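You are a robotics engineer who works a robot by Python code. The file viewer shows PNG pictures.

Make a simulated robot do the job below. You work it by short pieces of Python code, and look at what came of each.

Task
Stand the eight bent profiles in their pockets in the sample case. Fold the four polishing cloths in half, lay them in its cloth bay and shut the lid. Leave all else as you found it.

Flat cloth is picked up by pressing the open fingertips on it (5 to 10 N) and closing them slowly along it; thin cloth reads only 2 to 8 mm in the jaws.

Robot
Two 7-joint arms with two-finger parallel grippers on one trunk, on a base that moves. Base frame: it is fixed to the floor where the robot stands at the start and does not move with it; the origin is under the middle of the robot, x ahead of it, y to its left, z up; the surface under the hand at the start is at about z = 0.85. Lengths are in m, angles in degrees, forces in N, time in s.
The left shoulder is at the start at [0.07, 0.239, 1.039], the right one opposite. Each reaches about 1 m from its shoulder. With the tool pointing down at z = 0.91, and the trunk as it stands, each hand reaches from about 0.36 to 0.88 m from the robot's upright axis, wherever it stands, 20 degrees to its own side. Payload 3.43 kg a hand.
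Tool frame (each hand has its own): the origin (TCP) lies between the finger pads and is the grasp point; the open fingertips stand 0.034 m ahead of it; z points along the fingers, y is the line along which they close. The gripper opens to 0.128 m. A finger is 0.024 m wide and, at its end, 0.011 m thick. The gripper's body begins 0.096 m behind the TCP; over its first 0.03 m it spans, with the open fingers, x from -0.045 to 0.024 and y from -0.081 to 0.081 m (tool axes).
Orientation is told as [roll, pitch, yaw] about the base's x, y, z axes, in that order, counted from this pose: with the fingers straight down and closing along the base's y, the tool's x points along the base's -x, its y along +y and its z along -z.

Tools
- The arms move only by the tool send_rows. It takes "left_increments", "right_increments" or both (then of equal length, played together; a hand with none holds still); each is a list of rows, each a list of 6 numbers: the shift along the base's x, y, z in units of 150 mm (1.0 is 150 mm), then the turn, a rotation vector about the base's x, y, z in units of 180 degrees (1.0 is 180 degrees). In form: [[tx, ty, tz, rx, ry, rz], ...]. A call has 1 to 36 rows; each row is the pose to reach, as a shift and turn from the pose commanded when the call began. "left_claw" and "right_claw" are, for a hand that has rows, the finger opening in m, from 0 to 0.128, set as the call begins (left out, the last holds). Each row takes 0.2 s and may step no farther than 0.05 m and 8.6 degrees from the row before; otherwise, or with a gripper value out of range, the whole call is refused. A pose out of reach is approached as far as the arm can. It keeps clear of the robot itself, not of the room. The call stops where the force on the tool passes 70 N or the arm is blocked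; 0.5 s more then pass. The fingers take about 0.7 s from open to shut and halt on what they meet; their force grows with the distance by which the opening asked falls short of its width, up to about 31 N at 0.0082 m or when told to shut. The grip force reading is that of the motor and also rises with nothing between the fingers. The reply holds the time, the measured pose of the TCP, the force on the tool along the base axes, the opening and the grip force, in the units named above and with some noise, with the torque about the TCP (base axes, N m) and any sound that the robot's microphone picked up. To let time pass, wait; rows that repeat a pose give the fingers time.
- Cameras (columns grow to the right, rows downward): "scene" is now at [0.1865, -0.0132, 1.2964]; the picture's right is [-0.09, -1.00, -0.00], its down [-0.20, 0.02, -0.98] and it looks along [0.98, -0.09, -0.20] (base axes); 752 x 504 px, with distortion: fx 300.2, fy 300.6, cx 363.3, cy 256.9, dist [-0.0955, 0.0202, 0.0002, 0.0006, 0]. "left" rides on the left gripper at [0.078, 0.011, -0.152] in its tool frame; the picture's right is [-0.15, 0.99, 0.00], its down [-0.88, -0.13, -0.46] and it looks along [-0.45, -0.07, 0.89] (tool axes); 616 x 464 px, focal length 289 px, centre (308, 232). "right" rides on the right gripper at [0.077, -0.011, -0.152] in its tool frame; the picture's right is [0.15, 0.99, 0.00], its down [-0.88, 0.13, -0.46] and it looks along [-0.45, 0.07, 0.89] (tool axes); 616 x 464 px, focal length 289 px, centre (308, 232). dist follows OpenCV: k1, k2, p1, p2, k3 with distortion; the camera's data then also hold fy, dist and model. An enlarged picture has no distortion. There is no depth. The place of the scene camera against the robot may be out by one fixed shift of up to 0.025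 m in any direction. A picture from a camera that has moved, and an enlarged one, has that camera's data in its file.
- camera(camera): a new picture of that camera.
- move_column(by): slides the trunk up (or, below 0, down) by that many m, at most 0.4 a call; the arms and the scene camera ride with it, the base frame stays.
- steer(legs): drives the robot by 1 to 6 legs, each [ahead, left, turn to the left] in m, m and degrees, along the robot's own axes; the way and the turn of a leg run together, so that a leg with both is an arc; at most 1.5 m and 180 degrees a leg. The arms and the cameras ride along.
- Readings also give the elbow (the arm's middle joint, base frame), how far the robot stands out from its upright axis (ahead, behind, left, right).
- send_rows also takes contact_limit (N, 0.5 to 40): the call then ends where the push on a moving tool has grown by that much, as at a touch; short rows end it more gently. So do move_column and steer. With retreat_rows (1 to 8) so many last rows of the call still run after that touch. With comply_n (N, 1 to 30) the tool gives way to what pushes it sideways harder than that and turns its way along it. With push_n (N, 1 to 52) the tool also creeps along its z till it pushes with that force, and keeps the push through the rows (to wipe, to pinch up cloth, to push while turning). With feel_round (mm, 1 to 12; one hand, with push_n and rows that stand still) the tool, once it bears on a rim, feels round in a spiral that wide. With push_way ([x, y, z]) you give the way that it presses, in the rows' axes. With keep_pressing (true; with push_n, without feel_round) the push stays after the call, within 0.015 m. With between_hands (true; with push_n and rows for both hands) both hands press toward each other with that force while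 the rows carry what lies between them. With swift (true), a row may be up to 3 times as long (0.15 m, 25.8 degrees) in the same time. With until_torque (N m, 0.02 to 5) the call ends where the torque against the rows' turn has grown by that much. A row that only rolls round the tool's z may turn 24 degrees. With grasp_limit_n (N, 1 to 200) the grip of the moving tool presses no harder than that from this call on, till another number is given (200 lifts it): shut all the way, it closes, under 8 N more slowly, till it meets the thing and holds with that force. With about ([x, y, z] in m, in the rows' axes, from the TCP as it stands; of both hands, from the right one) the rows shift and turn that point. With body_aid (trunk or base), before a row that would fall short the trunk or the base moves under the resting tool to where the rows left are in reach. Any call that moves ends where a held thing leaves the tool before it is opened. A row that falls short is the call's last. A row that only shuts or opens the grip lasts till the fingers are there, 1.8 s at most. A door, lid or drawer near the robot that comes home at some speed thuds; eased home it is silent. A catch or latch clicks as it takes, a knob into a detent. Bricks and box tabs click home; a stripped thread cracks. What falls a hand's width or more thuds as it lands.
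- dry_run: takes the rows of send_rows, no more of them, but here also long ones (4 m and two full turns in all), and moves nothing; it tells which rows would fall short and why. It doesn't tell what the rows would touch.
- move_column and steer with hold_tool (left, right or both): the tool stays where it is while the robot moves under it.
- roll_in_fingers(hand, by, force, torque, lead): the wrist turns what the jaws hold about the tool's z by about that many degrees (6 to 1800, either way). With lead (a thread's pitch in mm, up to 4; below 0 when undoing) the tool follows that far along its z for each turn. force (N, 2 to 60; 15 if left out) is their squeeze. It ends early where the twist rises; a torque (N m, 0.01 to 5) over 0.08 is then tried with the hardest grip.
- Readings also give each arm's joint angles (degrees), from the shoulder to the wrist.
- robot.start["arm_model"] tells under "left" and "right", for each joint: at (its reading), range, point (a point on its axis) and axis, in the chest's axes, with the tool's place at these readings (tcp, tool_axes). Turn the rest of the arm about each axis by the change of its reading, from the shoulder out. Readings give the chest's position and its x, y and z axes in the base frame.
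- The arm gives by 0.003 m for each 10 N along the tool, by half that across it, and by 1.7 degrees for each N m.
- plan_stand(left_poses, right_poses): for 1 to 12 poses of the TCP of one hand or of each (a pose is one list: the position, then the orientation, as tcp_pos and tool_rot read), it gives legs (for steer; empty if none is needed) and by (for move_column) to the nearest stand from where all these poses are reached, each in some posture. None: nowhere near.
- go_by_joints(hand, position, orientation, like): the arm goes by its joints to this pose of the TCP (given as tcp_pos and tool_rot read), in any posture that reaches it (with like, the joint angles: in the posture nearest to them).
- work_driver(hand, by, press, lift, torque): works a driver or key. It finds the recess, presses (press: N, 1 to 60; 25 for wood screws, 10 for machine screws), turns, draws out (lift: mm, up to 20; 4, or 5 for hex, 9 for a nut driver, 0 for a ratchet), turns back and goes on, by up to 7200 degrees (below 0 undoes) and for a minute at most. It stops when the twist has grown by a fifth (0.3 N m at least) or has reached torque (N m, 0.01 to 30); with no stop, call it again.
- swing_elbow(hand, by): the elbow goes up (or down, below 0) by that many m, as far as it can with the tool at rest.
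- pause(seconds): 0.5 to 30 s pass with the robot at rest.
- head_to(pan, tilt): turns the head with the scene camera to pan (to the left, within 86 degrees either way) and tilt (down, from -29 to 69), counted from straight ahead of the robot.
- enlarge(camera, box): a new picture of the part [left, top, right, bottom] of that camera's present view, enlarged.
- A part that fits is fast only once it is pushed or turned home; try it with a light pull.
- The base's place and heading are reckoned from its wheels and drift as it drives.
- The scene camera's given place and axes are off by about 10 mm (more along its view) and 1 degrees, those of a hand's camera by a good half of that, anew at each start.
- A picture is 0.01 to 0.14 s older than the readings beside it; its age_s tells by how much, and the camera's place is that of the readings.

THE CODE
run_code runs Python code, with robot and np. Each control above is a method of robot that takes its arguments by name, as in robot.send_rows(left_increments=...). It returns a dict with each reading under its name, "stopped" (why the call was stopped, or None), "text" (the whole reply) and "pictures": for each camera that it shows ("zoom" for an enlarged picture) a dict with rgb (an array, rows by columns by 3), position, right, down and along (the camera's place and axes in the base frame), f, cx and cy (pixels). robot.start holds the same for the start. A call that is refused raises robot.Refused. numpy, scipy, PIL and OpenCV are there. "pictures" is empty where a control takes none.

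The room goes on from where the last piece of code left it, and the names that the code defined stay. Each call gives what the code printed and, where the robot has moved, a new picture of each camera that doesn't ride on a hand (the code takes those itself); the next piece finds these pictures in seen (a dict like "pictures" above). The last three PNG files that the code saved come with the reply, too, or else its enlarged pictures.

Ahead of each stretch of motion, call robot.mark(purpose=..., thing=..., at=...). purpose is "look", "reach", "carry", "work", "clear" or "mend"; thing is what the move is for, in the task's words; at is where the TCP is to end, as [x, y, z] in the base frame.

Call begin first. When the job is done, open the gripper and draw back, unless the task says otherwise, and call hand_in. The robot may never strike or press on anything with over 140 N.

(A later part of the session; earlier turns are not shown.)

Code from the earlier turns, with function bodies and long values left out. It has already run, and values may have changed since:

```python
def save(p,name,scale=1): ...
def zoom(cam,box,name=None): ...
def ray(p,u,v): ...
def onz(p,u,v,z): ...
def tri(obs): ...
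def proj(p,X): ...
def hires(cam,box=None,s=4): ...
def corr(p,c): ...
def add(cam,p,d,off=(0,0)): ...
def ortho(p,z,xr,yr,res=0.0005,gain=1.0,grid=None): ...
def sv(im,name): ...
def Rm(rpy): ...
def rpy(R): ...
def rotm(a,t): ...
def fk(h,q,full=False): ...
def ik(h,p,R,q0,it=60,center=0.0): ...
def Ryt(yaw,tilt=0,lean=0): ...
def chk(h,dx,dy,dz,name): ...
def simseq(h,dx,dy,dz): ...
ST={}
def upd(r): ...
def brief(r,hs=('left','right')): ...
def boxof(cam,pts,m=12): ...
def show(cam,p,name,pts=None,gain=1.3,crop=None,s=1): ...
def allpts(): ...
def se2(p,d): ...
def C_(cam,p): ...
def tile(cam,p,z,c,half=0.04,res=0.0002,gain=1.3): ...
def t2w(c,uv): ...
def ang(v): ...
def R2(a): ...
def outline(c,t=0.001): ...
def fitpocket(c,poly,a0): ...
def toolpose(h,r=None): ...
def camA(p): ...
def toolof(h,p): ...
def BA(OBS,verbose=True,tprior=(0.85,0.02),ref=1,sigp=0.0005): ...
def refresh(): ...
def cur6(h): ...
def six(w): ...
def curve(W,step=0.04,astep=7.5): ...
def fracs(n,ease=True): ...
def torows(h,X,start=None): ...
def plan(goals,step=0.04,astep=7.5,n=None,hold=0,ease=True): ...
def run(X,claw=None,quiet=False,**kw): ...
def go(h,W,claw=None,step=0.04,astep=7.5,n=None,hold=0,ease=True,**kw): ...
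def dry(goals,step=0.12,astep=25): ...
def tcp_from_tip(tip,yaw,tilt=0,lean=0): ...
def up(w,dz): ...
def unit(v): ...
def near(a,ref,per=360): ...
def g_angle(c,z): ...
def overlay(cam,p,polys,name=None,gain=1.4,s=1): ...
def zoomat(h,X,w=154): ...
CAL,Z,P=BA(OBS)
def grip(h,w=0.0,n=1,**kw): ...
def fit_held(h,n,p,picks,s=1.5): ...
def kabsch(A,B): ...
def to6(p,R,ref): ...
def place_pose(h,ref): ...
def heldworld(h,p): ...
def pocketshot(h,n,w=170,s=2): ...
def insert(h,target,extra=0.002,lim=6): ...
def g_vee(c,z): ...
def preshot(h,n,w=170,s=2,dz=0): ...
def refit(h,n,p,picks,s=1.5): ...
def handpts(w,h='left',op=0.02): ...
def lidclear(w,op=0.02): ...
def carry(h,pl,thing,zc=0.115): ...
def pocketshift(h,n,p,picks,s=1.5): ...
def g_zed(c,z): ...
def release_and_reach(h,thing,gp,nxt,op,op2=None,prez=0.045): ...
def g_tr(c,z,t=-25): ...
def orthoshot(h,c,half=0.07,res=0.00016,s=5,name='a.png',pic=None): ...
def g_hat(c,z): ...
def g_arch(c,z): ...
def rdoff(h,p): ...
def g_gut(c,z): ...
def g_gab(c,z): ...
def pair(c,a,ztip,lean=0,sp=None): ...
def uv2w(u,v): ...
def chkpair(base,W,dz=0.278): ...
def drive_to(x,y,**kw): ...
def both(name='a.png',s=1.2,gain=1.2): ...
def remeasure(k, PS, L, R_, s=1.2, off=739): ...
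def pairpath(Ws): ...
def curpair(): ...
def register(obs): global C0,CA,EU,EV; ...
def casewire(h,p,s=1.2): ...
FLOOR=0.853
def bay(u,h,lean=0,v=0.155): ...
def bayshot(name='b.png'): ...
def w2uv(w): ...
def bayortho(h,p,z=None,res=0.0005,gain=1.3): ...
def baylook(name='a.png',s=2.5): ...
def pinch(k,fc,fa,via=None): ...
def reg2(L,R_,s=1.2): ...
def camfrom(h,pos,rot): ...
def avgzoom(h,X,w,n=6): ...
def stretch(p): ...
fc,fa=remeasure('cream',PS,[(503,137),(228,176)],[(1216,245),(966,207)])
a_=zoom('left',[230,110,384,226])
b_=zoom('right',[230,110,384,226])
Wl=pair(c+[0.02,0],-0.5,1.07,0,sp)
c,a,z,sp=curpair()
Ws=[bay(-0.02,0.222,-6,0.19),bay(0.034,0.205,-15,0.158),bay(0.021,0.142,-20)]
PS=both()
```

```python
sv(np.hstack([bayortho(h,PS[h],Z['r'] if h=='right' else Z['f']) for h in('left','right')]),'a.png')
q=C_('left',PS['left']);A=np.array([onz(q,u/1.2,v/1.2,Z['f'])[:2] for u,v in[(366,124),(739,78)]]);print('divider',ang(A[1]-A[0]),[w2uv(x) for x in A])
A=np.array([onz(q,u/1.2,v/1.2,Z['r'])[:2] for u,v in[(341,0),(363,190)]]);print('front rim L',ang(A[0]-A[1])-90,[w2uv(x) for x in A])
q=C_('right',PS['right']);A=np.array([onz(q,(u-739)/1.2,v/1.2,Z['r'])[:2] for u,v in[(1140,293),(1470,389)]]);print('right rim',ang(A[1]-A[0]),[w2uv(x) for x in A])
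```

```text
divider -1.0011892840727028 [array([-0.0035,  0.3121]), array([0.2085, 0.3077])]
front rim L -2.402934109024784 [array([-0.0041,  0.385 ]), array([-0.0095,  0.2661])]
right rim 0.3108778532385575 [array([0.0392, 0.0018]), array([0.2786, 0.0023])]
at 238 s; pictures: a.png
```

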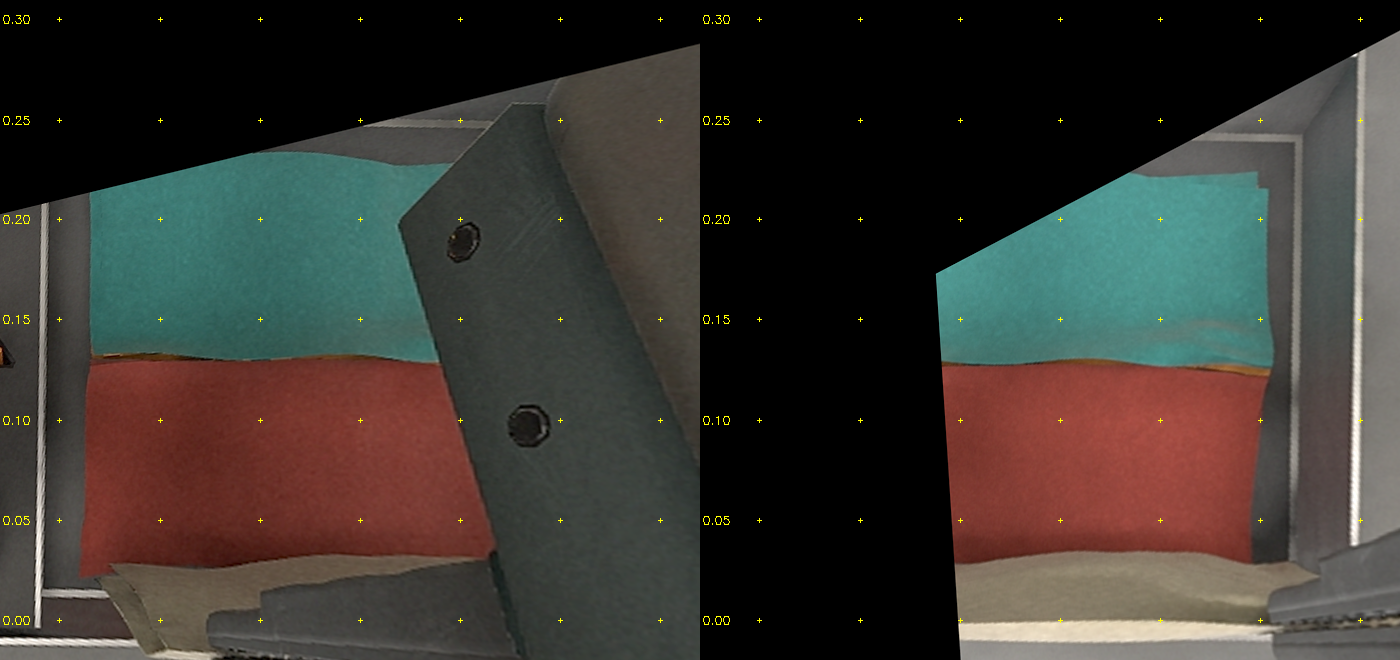

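```python
dF=uv2w(-0.0035,0.3121);CA=-0.8;EU,EV=R2(CA).T;C0=dF-0.003*EU-0.3078*EV;print(C0)
c,a,z,sp=curpair();print(w2uv(c),z-FLOOR,[lidclear(w,0.016) for w in bay(0.13,0.021,-16).values()])
run(plan(pairpath([bay(0.029,0.124,-20),bay(0.051,0.104,-20),bay(0.086,0.068,-18),bay(0.130,0.021,-16)]),step=0.015))
PS=both();BS=bayshot()
```

```text
[ 0.6613 -0.4293]
[0.0304 0.1509] 0.14177025051580172 [0.025, 0.025]
t 241.4 stopped: None
  left [0.8038, -0.1836, 0.9069] [-16.3, -0.2, -90.7] F [-0.6, -1.0, 0.5] T [-0.01, -0.13, 0.01] open 0.002 7.1 q [78.5, 6.2, -98.1, 53.8, 98.6, -85.9, -41.4]
  right [0.8017, -0.3685, 0.9062] [-16.3, 0.0, -90.7] F [0.5, 1.1, 0.3] T [0.01, 0.09, -0.03] open 0.002 6.4 q [80.6, 19.5, -102.0, 61.6, -80.2, 84.8, -50.7]
  >> left joints allow a turn about the tool's z of: [130.0, -220.0]
  >> right joints allow a turn about the tool's z of: [230.0, -120.0]
at 241 s; pictures: scene, a.png, b.png
```

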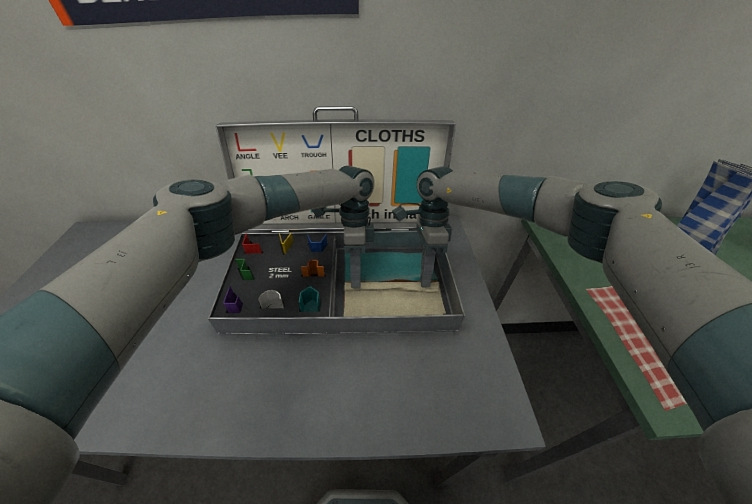

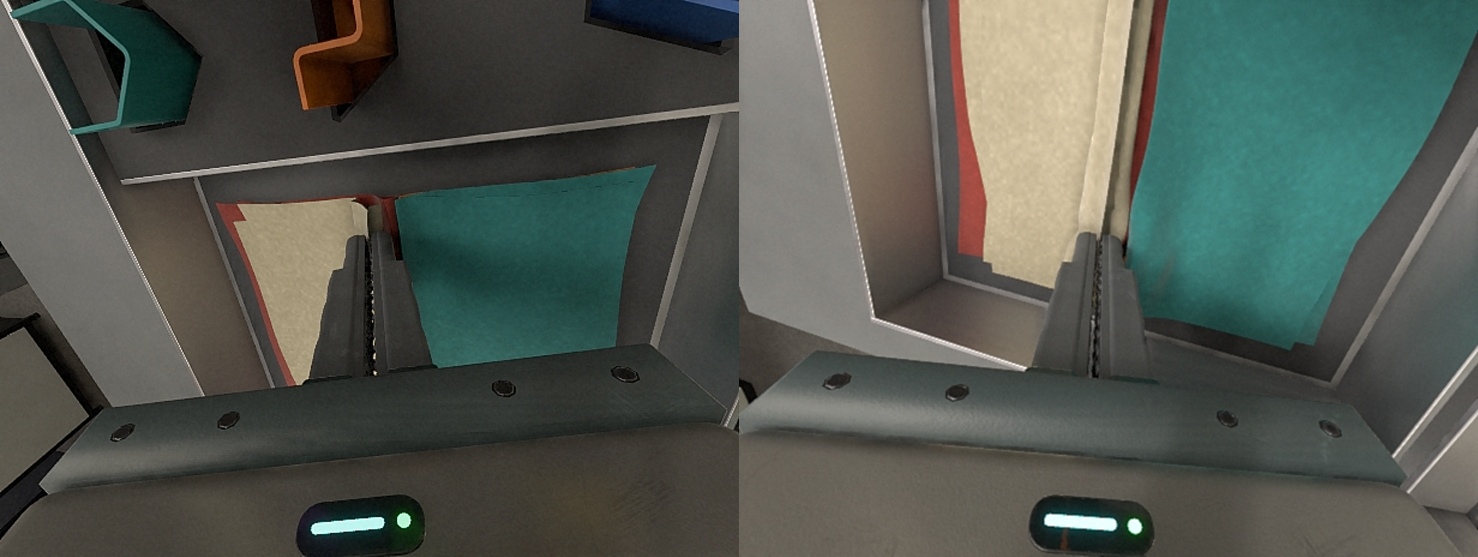

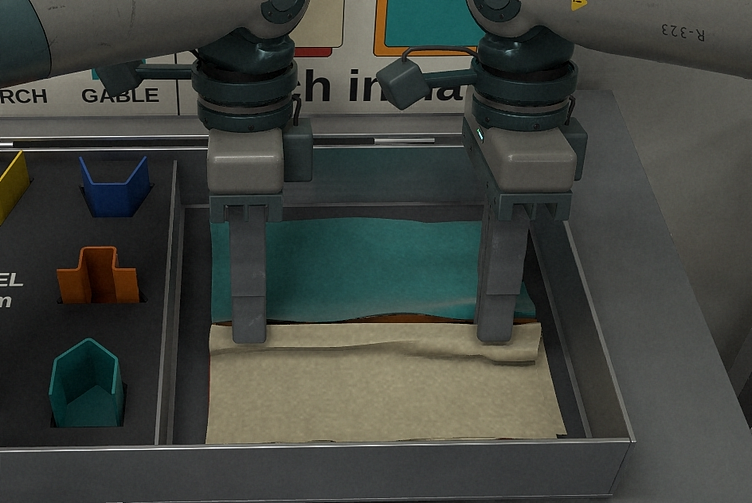

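```python
a_=zoom('left',[200,120,354,236]);b_=zoom('right',[190,130,344,246])
sv(np.hstack([overlay('left',a_,[],gain=1.3),overlay('right',b_,[],gain=1.0)]),'a.png')
for h,pts in[('left',[(236,205),(232,221),(216,203)]),('right',[(982-739,260),(991-739,272),(960-739,5),(985-739,200),(958-739,253)])]:
    print(h,[w2uv(onz(C_(h,PS[h]),u/1.2,v/1.2,FLOOR+0.006)) for u,v in pts])
```

```text
left [array([0.0354, 0.2783]), array([0.0279, 0.2675]), array([0.02  , 0.2807])]
right [array([0.0433, 0.0291]), array([0.0505, 0.0214]), array([0.0333, 0.1767]), array([0.0465, 0.0737]), array([0.0235, 0.0295])]
at 241 s; pictures: a.png
```

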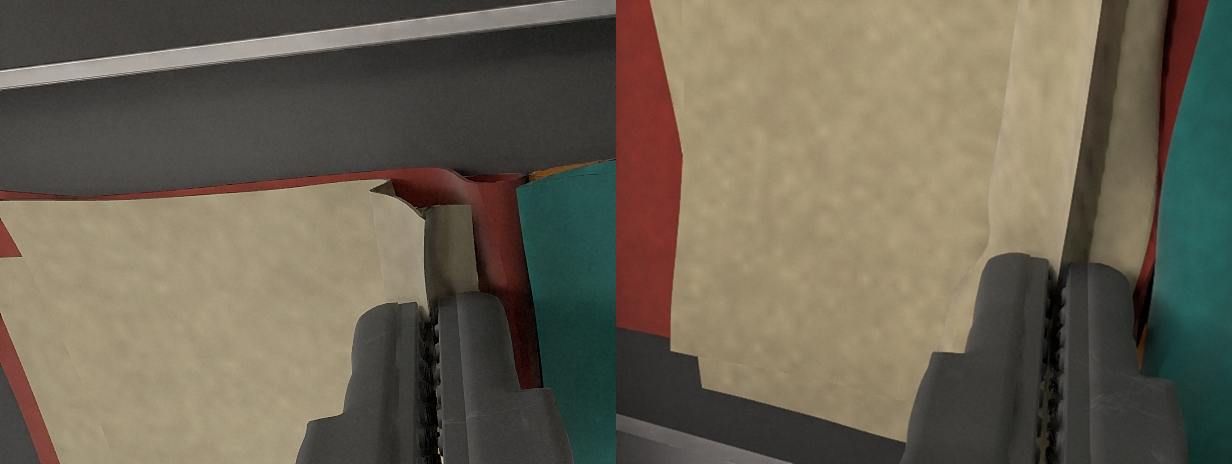

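```python
print([lidclear(w,0.016) for w in bay(0.151,0.026,-12).values()])
run(plan(pairpath([bay(0.151,0.026,-12)]),n=3))
PS=both();BS=bayshot()
a_=zoom('left',[200,120,354,236]);b_=zoom('right',[190,130,344,246])
sv(np.hstack([overlay('left',a_,[],gain=1.3),overlay('right',b_,[],gain=1.0)]),'c.png')
```

```text
[0.024, 0.024]
t 242.6 stopped: None
  left [0.8233, -0.1838, 0.9122] [-11.8, 0.1, -90.6] F [-0.7, -1.1, -0.1] T [0.06, -0.13, -0.02] open 0.002 7.4 q [79.4, 6.1, -98.3, 53.9, 95.8, -83.7, -40.8]
  right [0.8199, -0.3682, 0.9121] [-11.9, 0.0, -90.7] F [-0.1, 0.5, -0.4] T [0.03, 0.02, -0.02] open 0.002 6.1 q [81.5, 19.7, -101.9, 62.3, -82.6, 82.0, -49.9]
  >> left joints allow a turn about the tool's z of: [130.0, -220.0]
  >> right joints allow a turn about the tool's z of: [230.0, -120.0]
at 243 s; pictures: scene, a.png, b.png, c.png
```

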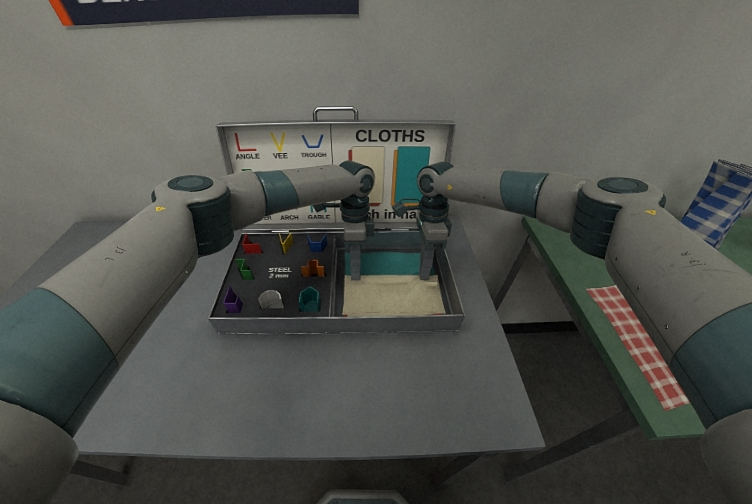

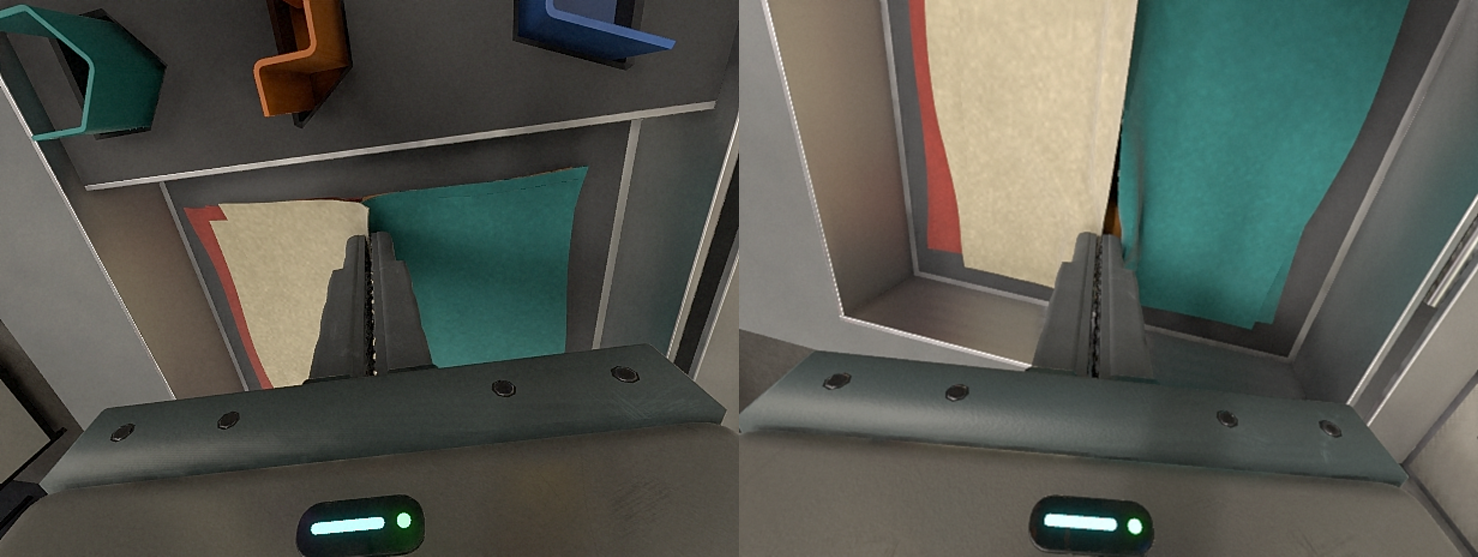

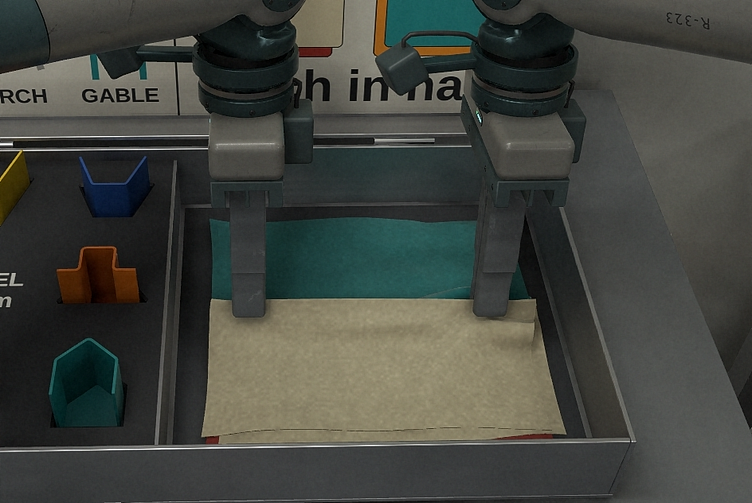

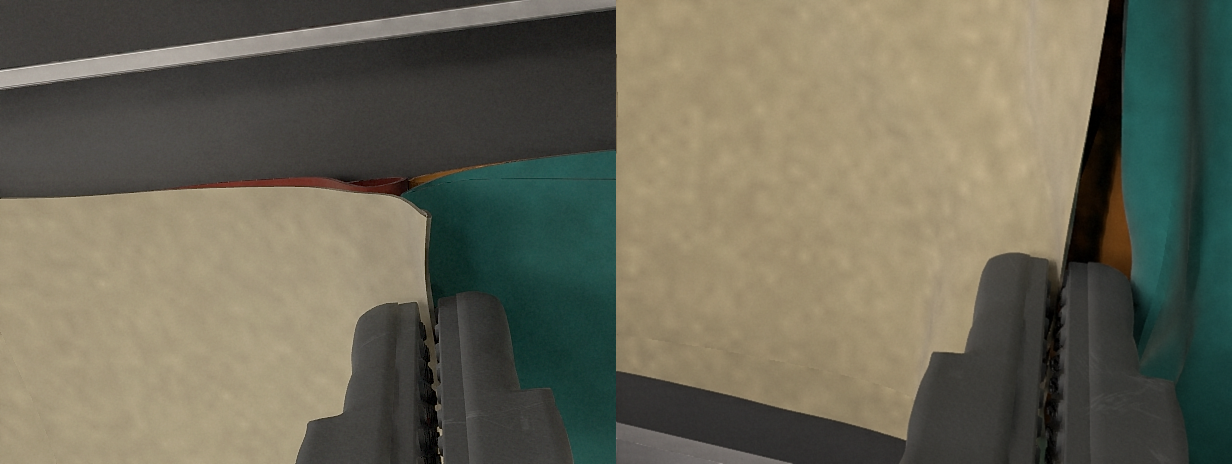

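```python
b_=zoom('right',[250,40,470,290]);a_=zoom('right',[280,150,400,270])
sv(np.hstack([overlay('right',b_,[],gain=1.6),overlay('right',a_,[],gain=1.8)]),'a.png')
p=robot.camera(camera='scene')['pictures']['scene'];u,v=proj(C_('scene',p),np.r_[uv2w(0.17,0.07),0.87]);zoom('scene',[u-45,v-30,u+45,v+30],'b.png');
```

```text
at 243 s; pictures: a.png, b.png
```

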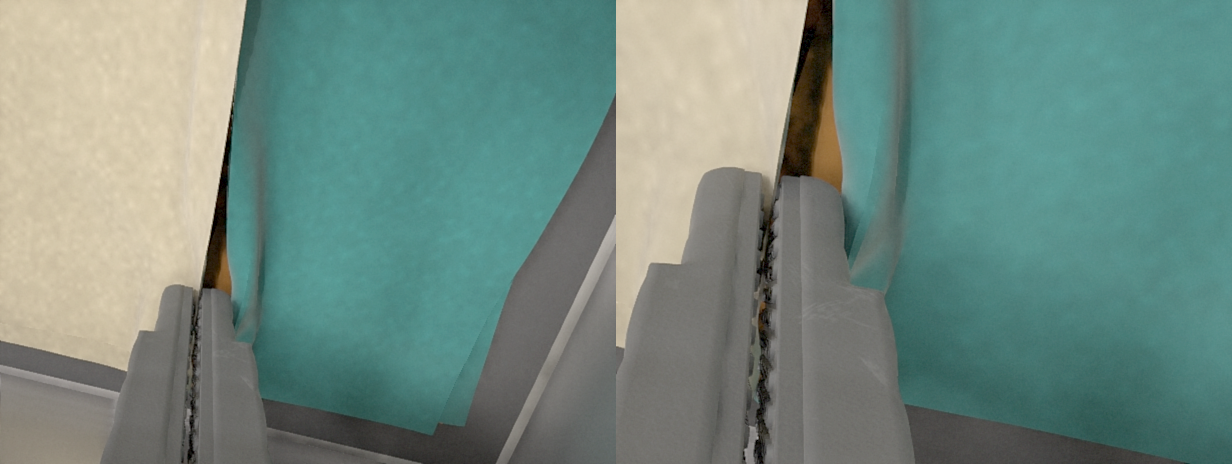

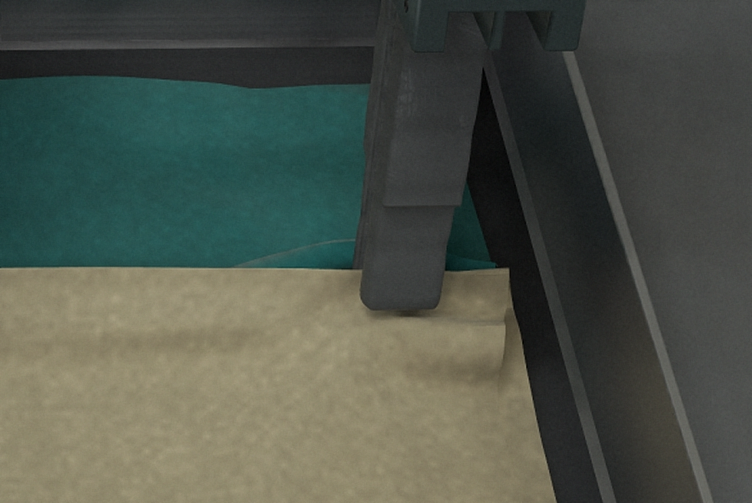

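```python
run(plan(pairpath([bay(0.148,0.036,-14)]),n=2),quiet=True)
robot.mark(purpose='clear',thing='cream polishing cloth',at=list(map(float,bay(0.09,0.135,0)['left'][:3])))
run(plan(pairpath([bay(0.163,0.038,-10),bay(0.155,0.08,-4),bay(0.09,0.135,0,0.165)]),step=0.016,astep=4),{'left':0.016,'right':0.016},grasp_limit_n=200)
BL_=baylook();BS=bayshot()
```

```text
t 246.7 stopped: None
  left [0.7543, -0.1729, 1.0218] [-0.2, -0.2, -90.7] F [0.0, -0.3, -0.2] T [0.08, -0.01, -0.02] open 0.016 0.1 q [91.2, 18.5, -99.4, 92.0, 90.8, -80.7, -14.9]
  right [0.7522, -0.3583, 1.0225] [-0.2, 0.0, -90.8] F [0.2, -0.3, -0.1] T [0.07, 0.05, -0.01] open 0.016 0.0 q [93.0, 31.7, -102.0, 97.4, -88.8, 79.4, -26.4]
  >> left joints allow a turn about the tool's z of: [150.0, -190.0]
  >> right joints allow a turn about the tool's z of: [200.0, -140.0]
at 247 s; pictures: scene, a.png, b.png
```

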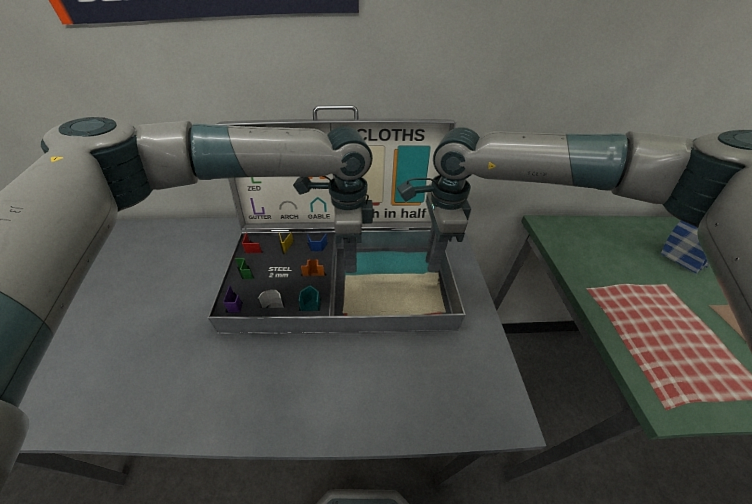

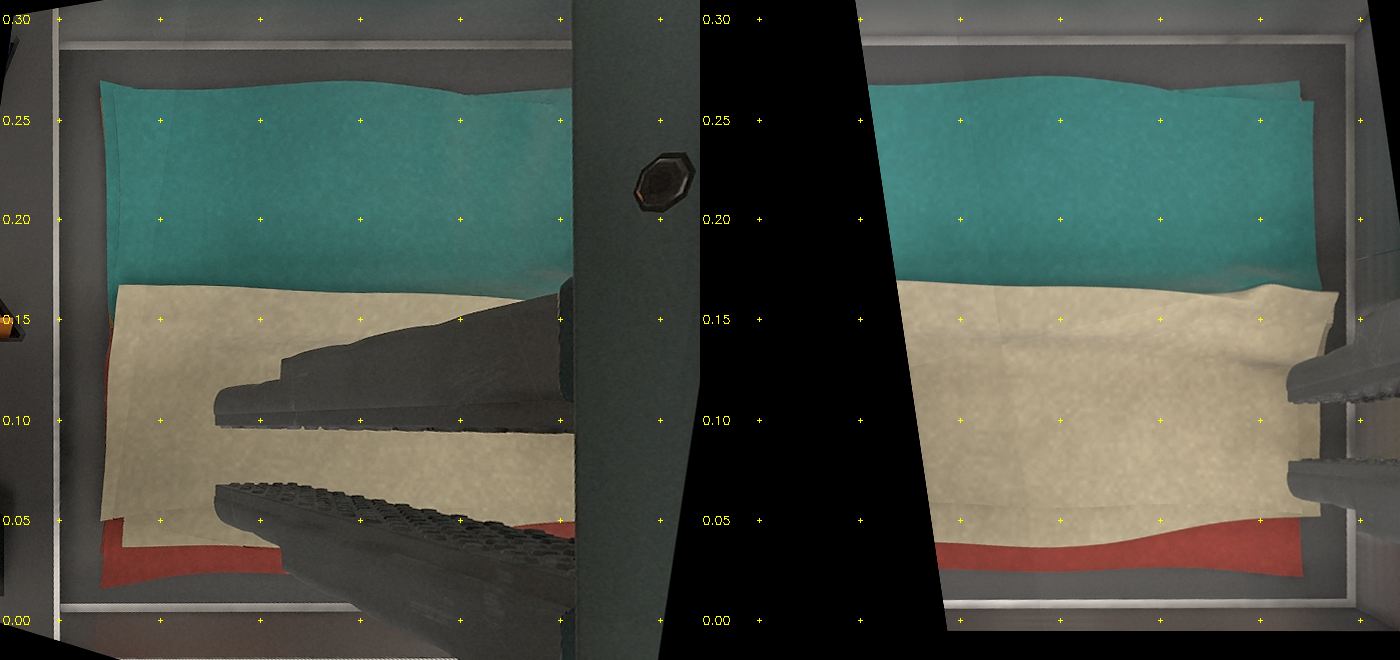

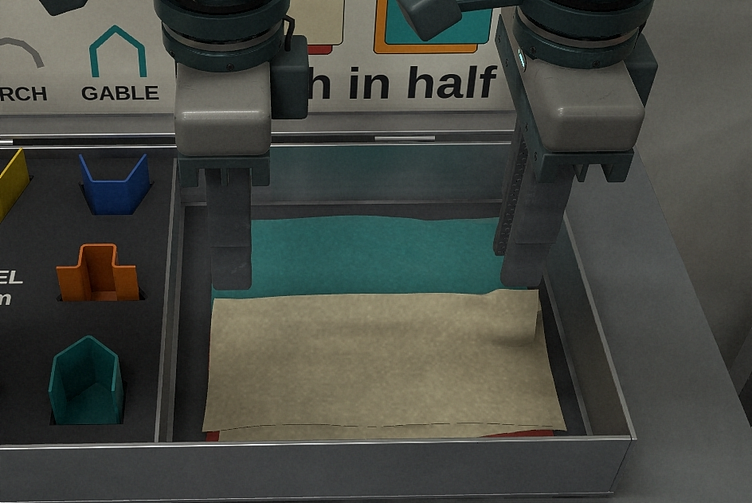

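```python
r1=zoomat('right',np.r_[uv2w(0.155,0.05),0.88],110);l1=zoomat('left',np.r_[uv2w(0.155,0.255),0.875],110)
p=robot.camera(camera='scene')['pictures']['scene'];u,v=proj(C_('scene',p),np.r_[uv2w(0.12,0.155),0.87]);s1=zoom('scene',[u-70,v-47,u+70,v+47])
sv(np.hstack([overlay('left',l1,[],gain=1.4),overlay('right',r1,[],gain=1.1)]),'a.png');overlay('scene',s1,[],'b.png',gain=1.4,s=1.5);
```

```text
at 247 s; pictures: a.png, b.png
```

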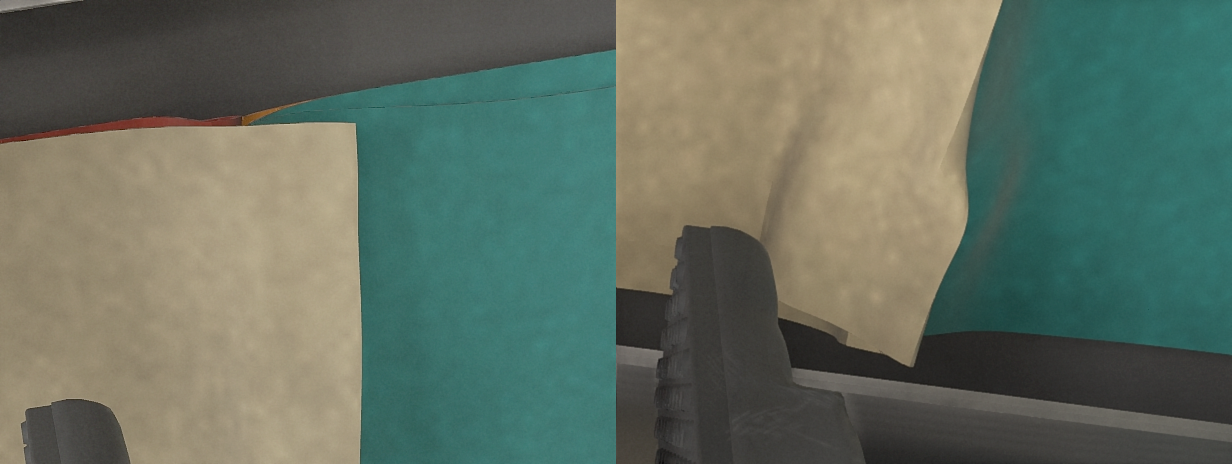

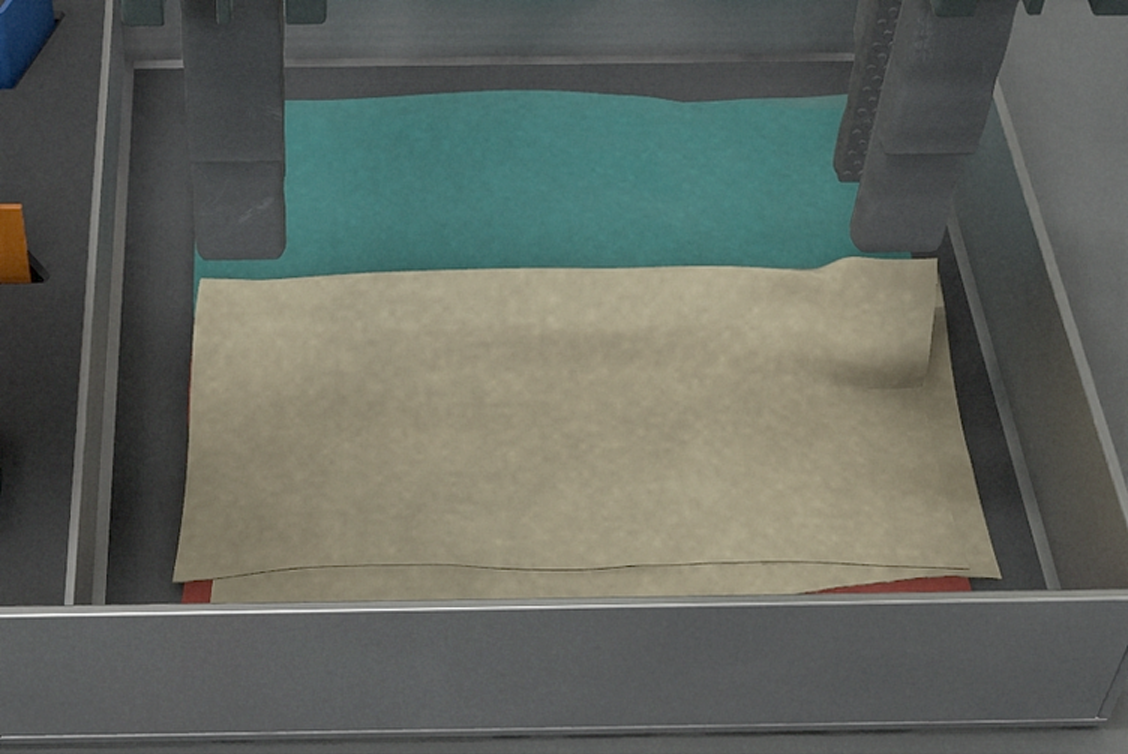

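```python
qs_=C_('scene',s1)
def rep(nm,obs): X,e=tri(obs);print(nm,w2uv(X),'h',round(X[2]-FLOOR,4),e)
rep('cream fold L',[(C_('left',l1),356,123),(qs_,201/1.5,279/1.5)])
rep('cream fold R',[(C_('right',r1),913-616,367),(qs_,937/1.5,258/1.5)])
rep('cream bump R',[(C_('right',r1),968-616,215),(qs_,848/1.5,257/1.5)])
# references: points of known level, via the earlier ortho picks
def fromortho(h,x,y): return np.r_[uv2w(0.31-y*0.0005,0.33-x*0.0005),FLOOR+0.003]
for nm,h,x,y,u,v in[('cream free L','left',101,521,174,582),('cream free R','right',620,516,1000,578),('bay floor BL','left',60,50,134,70)]:
    q=C_(h,BL_[h]);uv=proj(q,fromortho(h,x,y));rep(nm,[(q,*uv),(qs_,u/1.5,v/1.5)])
```

```text
cream fold L [0.1636 0.2753] h 0.0211 [1.0, 1.0]
cream fold R [0.1556 0.0276] h 0.0368 [1.6, 1.6]
cream bump R [0.1606 0.0569] h 0.0314 [0.4, 0.4]
cream free L [0.05   0.2815] h 0.0082 [1.1, 1.1]
cream free R [0.0518 0.0214] h 0.0017 [1.8, 1.8]
bay floor BL [0.2803 0.3025] h 0.0092 [2.0, 2.0]
at 247 s; pictures: none, as the robot has not moved
```

```python
hz=zoom('scene',[290,92,380,152]);sv(overlay('scene',hz,[],gain=1.5),'a.png')
L_=robot.camera(camera='left')['pictures']['left']
HU,HZ=0.297,0.918
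def barpos(th,rad=0.318,perp=0.014):
    t=np.radians(th);return HU-rad*np.cos(t)+perp*np.sin(t),HZ+rad*np.sin(t)+perp*np.cos(t)
def lidpose(th,lean,v=0.291,d=0.007):
    u,z=barpos(th);R=Ryt(-90+CA,0,lean);return tcp_from_tip(np.r_[uv2w(u,v),z]+d*R[:,2],-90+CA,0,lean)
chest=np.array(ST['chest position']);RC=np.array(ST['chest axes']).T
for h in('left','right'):
  for l0,l1 in[(32,62)]:
    q_=np.radians(ST[h+'_joint angles']);print(h,fk(h,q_)[0]@RC.T+chest,ST[h+'_tcp_pos'])
    for th in(90,70,50,30,15,0):
        w=lidpose(th,l1+(l0-l1)*th/90);q_,e,m=ik(h,RC.T@(w[:3]-chest),RC.T@Ryt(*w[3:]),q_,60,0.08)
        print('  ',th,w.round(3),f'e{e*1000:.0f} m{m:.0f}',np.degrees(q_).round(),(RC@fk(h,q_,True)[2][3]+chest).round(2))
for h in('left','right'):
    W=[lidpose(90,32)+[-0.12,0,0.0,0,0,0],lidpose(90,32)]+[lidpose(th,62-30*th/90) for th in(75,60,45,30,15,0)]
    o='right' if h=='left' else 'left';pk=np.array([0.62,-0.52 if o=='right' else 0.28,1.12,-90,0,0])
    dry({h:W,o:[pk,pk+1e-4]},0.07,15)
```

```text
left [ 0.7517 -0.1721  1.0241] [0.7543, -0.1729, 1.0218]
   90 [  0.962  -0.142   1.259 -90.8     0.     32.   ] e0 m36 [104.  16. -91.  70.  75. -79. -33.] [0.63 0.12 1.41]
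   70 [  0.85   -0.141   1.243 -90.8     0.     38.667] e0 m33 [107.  24. -95. 102.  67. -82.  -8.] [0.61 0.19 1.42]
   50 [  0.749  -0.14    1.19  -90.8     0.     45.333] e0 m18 [ 108.   25. -102.  126.   56.  -87.   16.] [0.61 0.19 1.43]
   30 [  0.673  -0.138   1.106 -90.8     0.     52.   ] e0 m4 [ 103.   17. -116.  140.   39.  -99.   39.] [0.63 0.14 1.39]
   15 [  0.636  -0.138   1.029 -90.8     0.     57.   ] e0 m3 [  91.   11. -125.  141.   24. -111.   47.] [0.65 0.09 1.3 ]
   0 [  0.62   -0.138   0.945 -90.8     0.     62.   ] e10 m0 [  61.   20. -114.  133.  -10. -115.   19.] [0.58 0.16 1.1 ]
right [ 0.7494 -0.3575  1.0248] [0.7522, -0.3583, 1.0225]
   90 [  0.962  -0.142   1.259 -90.8     0.     32.   ] e0 m21 [106.  -2. -96.  53. -99.  76. -34.] [ 0.61 -0.39  1.42]
   70 [  0.85   -0.141   1.243 -90.8     0.     38.667] e0 m30 [ 111.    7. -101.   90. -108.   77.   -5.] [ 0.6  -0.46  1.46]
   50 [  0.749  -0.14    1.19  -90.8     0.     45.333] e0 m29 [ 113.    6. -107.  113. -119.   81.   21.] [ 0.6  -0.46  1.47]
   30 [  0.673  -0.138   1.106 -90.8     0.     52.   ] e0 m18 [ 110.   -3. -117.  126. -131.   91.   46.] [ 0.61 -0.39  1.44]
   15 [  0.636  -0.138   1.029 -90.8     0.     57.   ] e0 m12 [ 101.  -11. -127.  128. -141.  100.   58.] [ 0.61 -0.33  1.37]
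   0 [  0.62   -0.138   0.945 -90.8     0.     62.   ] e0 m7 [  88.  -16. -137.  121. -151.  107.   63.] [ 0.61 -0.3   1.27]
13 rows: every row is in reach
15 rows: every row is in reach
at 247 s; pictures: scene, a.png
```

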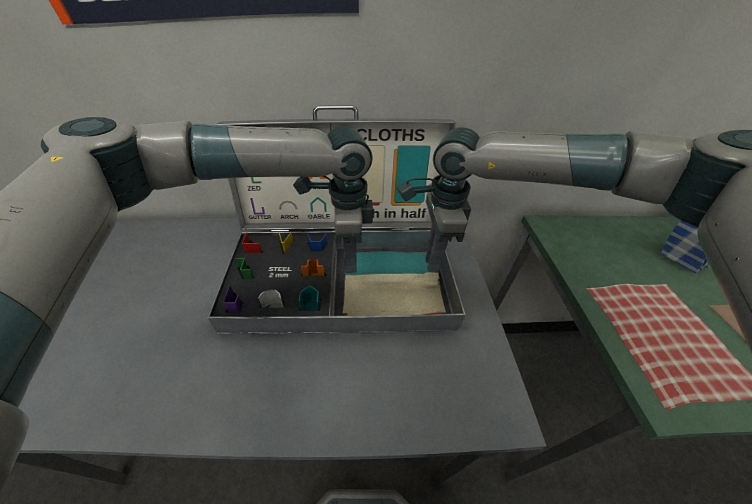

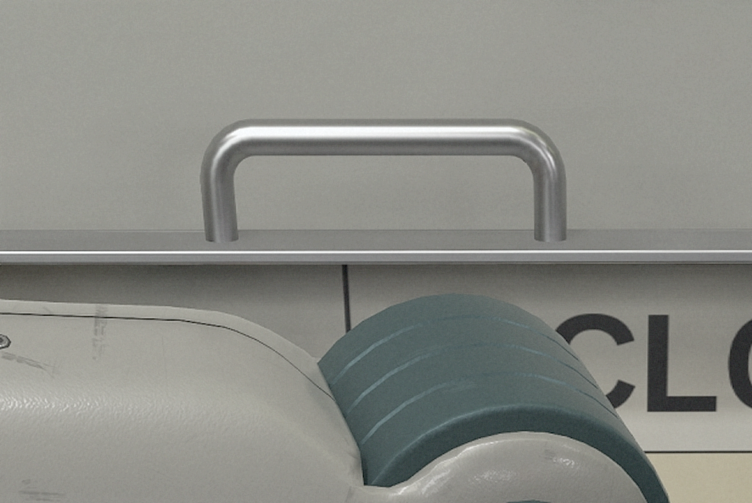

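```python
def one(u,v,h,lean=0): return tcp_from_tip(np.r_[uv2w(u,v),FLOOR+h],-90+CA,0,lean)
robot.mark(purpose='mend',thing='cream polishing cloth',at=list(map(float,one(0.15,0.05,0.016)[:3])))
parkL=np.array([0.60,0.27,1.10,-90,0,0])
c=cur6('left')
run(plan({'left':[c+[-0.05,0.12,0.04,0,0,0],parkL],'right':[one(0.14,0.052,0.085),one(0.15,0.05,0.045)]},step=0.045))
go('right',[one(0.15,0.05,0.016)],n=6,ease=False,contact_limit=4)
PS=both();BS=bayshot()
```

```text
t 250.5 stopped: None
  left [0.5997, 0.2701, 1.1004] [0.1, 0.0, -89.7] F [-0.3, -0.4, -0.2] T [0.09, -0.07, 0.0] open 0.016 0.0 q [102.1, 82.0, -98.7, 121.9, 92.9, -91.7, -47.5]
  right [0.8117, -0.3803, 0.9323] [0.0, -0.1, -90.7] F [-0.1, 0.2, -0.1] T [-0.03, -0.03, 0.0] open 0.016 0.1 q [84.7, 27.8, -103.4, 80.3, -92.3, 73.4, -38.2]
  >> left joints allow a turn about the tool's z of: [120.0, -220.0]
  >> right joints allow a turn about the tool's z of: [210.0, -130.0]
t 252.2 stopped: None
  right [0.8118, -0.3823, 0.9029] [0.0, -0.1, -90.7] F [0.2, 0.2, 0.3] T [-0.04, 0.06, -0.01] open 0.016 0.0 q [82.2, 27.2, -103.9, 78.3, -93.7, 71.4, -39.1]
  >> right joints allow a turn about the tool's z of: [210.0, -130.0]
at 252 s; pictures: scene, a.png, b.png
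```

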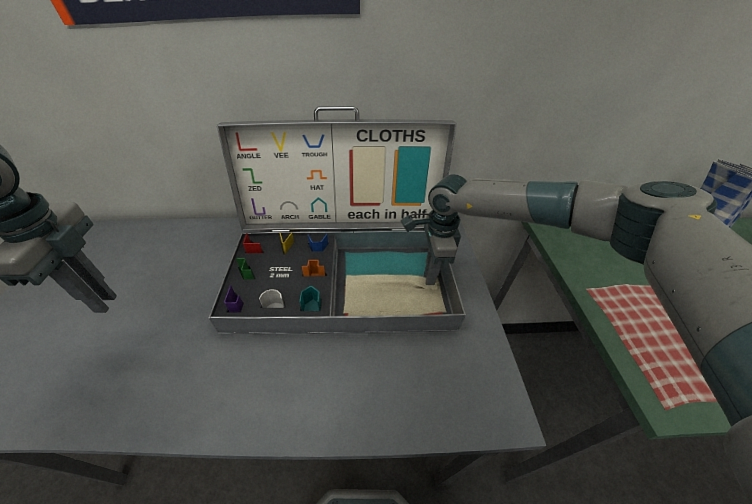

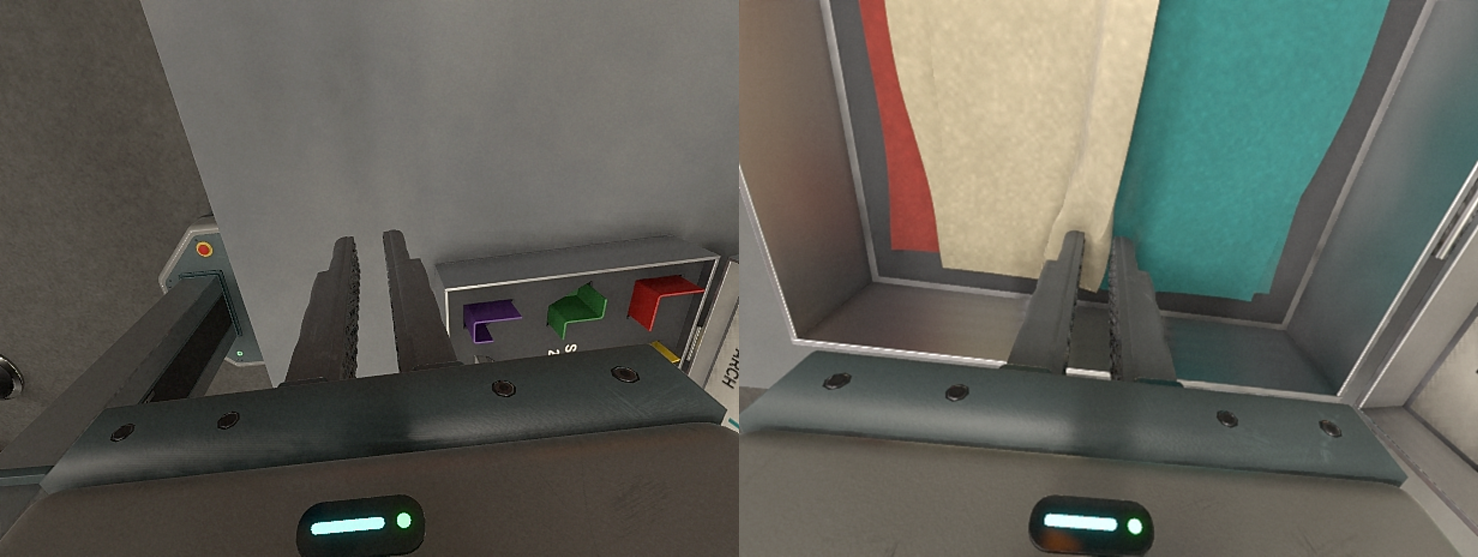

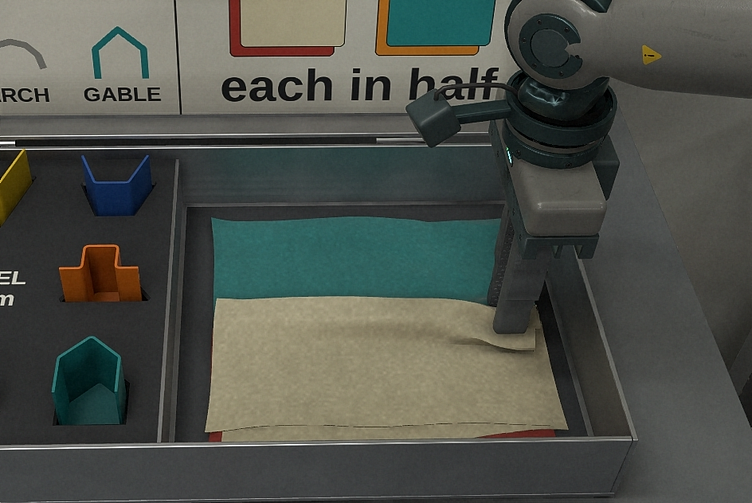

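```python
robot.mark(purpose='reach',thing='lid of the sample case',at=list(map(float,lidpose(90,32)[:3])))
go('right',[one(0.15,0.05,0.06),one(0.135,0.11,0.19,8)],claw=0.03)
BS=bayshot();R_=robot.camera(camera='right')['pictures']['right']
pr=hires('right',[150,20,470,340],3);sv(bayortho('right',pr),'a.png')
p=robot.camera(camera='scene')['pictures']['scene'];u,v=proj(C_('scene',p),np.r_[uv2w(0.12,0.155),0.87]);s1=zoom('scene',[u-70,v-47,u+70,v+47]);overlay('scene',s1,[],'b.png',gain=1.4,s=1.5);
```

```text
t 254.1 stopped: None
  right [0.7931, -0.3207, 1.0768] [7.9, 0.3, -91.2] F [0.0, -0.2, -0.3] T [0.06, -0.01, -0.01] open 0.03 0.1 q [96.4, 27.6, -99.5, 94.8, -92.2, 79.3, -23.6]
  >> right joints allow a turn about the tool's z of: [190.0, -140.0]
at 254 s; pictures: scene, a.png, b.png
```

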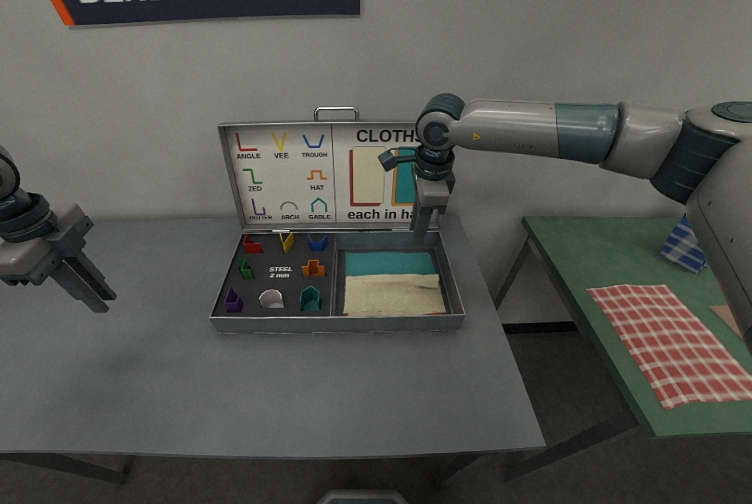

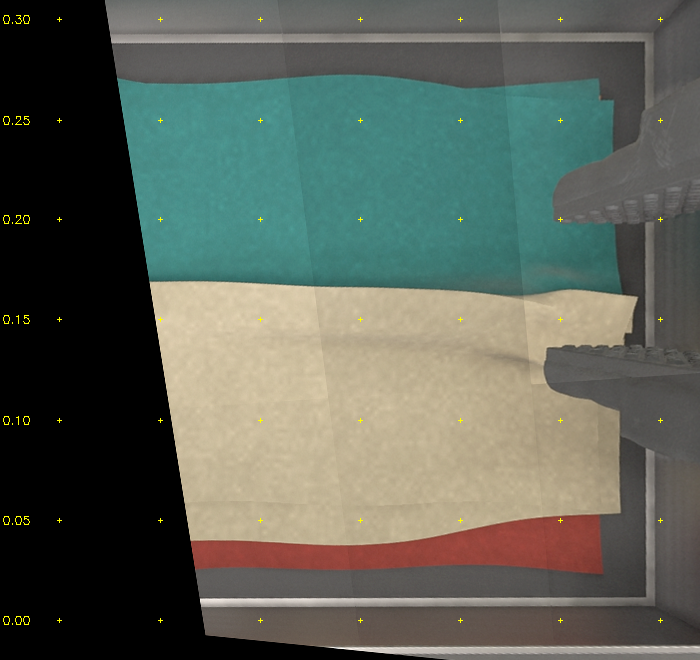

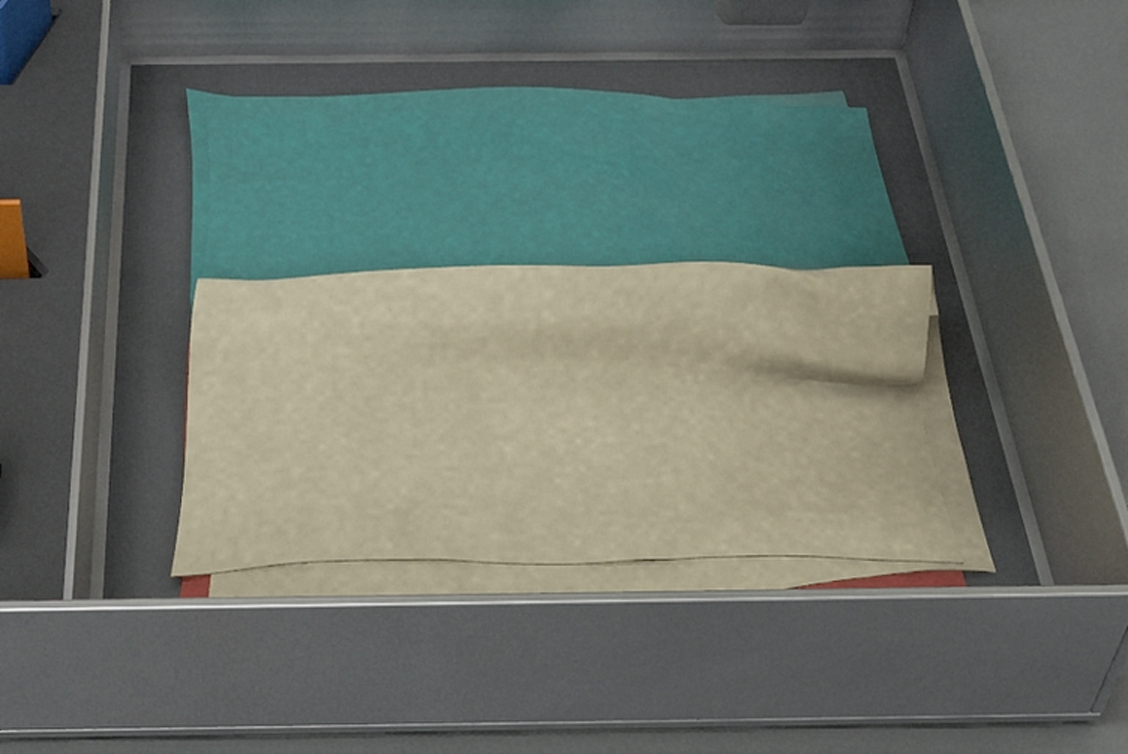

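```python
def barpos(th,rad=0.324,perp=0.014):
    t=np.radians(th);return HU-rad*np.cos(t)+perp*np.sin(t),HZ+rad*np.sin(t)+perp*np.cos(t)
pre=lidpose(90,30,d=-0.055);print(pre)
W=[tcp_from_tip(np.r_[uv2w(0.19,0.23),1.24],-90+CA,0,23),pre]
go('right',W,claw=0.04)
hz=zoom('scene',[270,70,400,157]);hr=zoomat('right',np.r_[uv2w(0.31,0.291),1.235],260)
overlay('scene',hz,[],'a.png',gain=1.5);overlay('right',hr,[],'b.png',gain=1.3,s=1.5);
```

```text
[  0.9318  -0.1421   1.3191 -90.8      0.      30.    ]
t 256.8 stopped: None
  right [0.932, -0.1423, 1.3186] [29.7, -0.2, -90.9] F [-0.9, -0.2, 0.3] T [0.07, -0.12, 0.01] open 0.04 0.1 q [111.1, -1.2, -93.2, 55.7, -95.3, 81.9, -33.9]
  >> right joints allow a turn about the tool's z of: [210.0, -130.0]
at 257 s; pictures: scene, a.png, b.png
```

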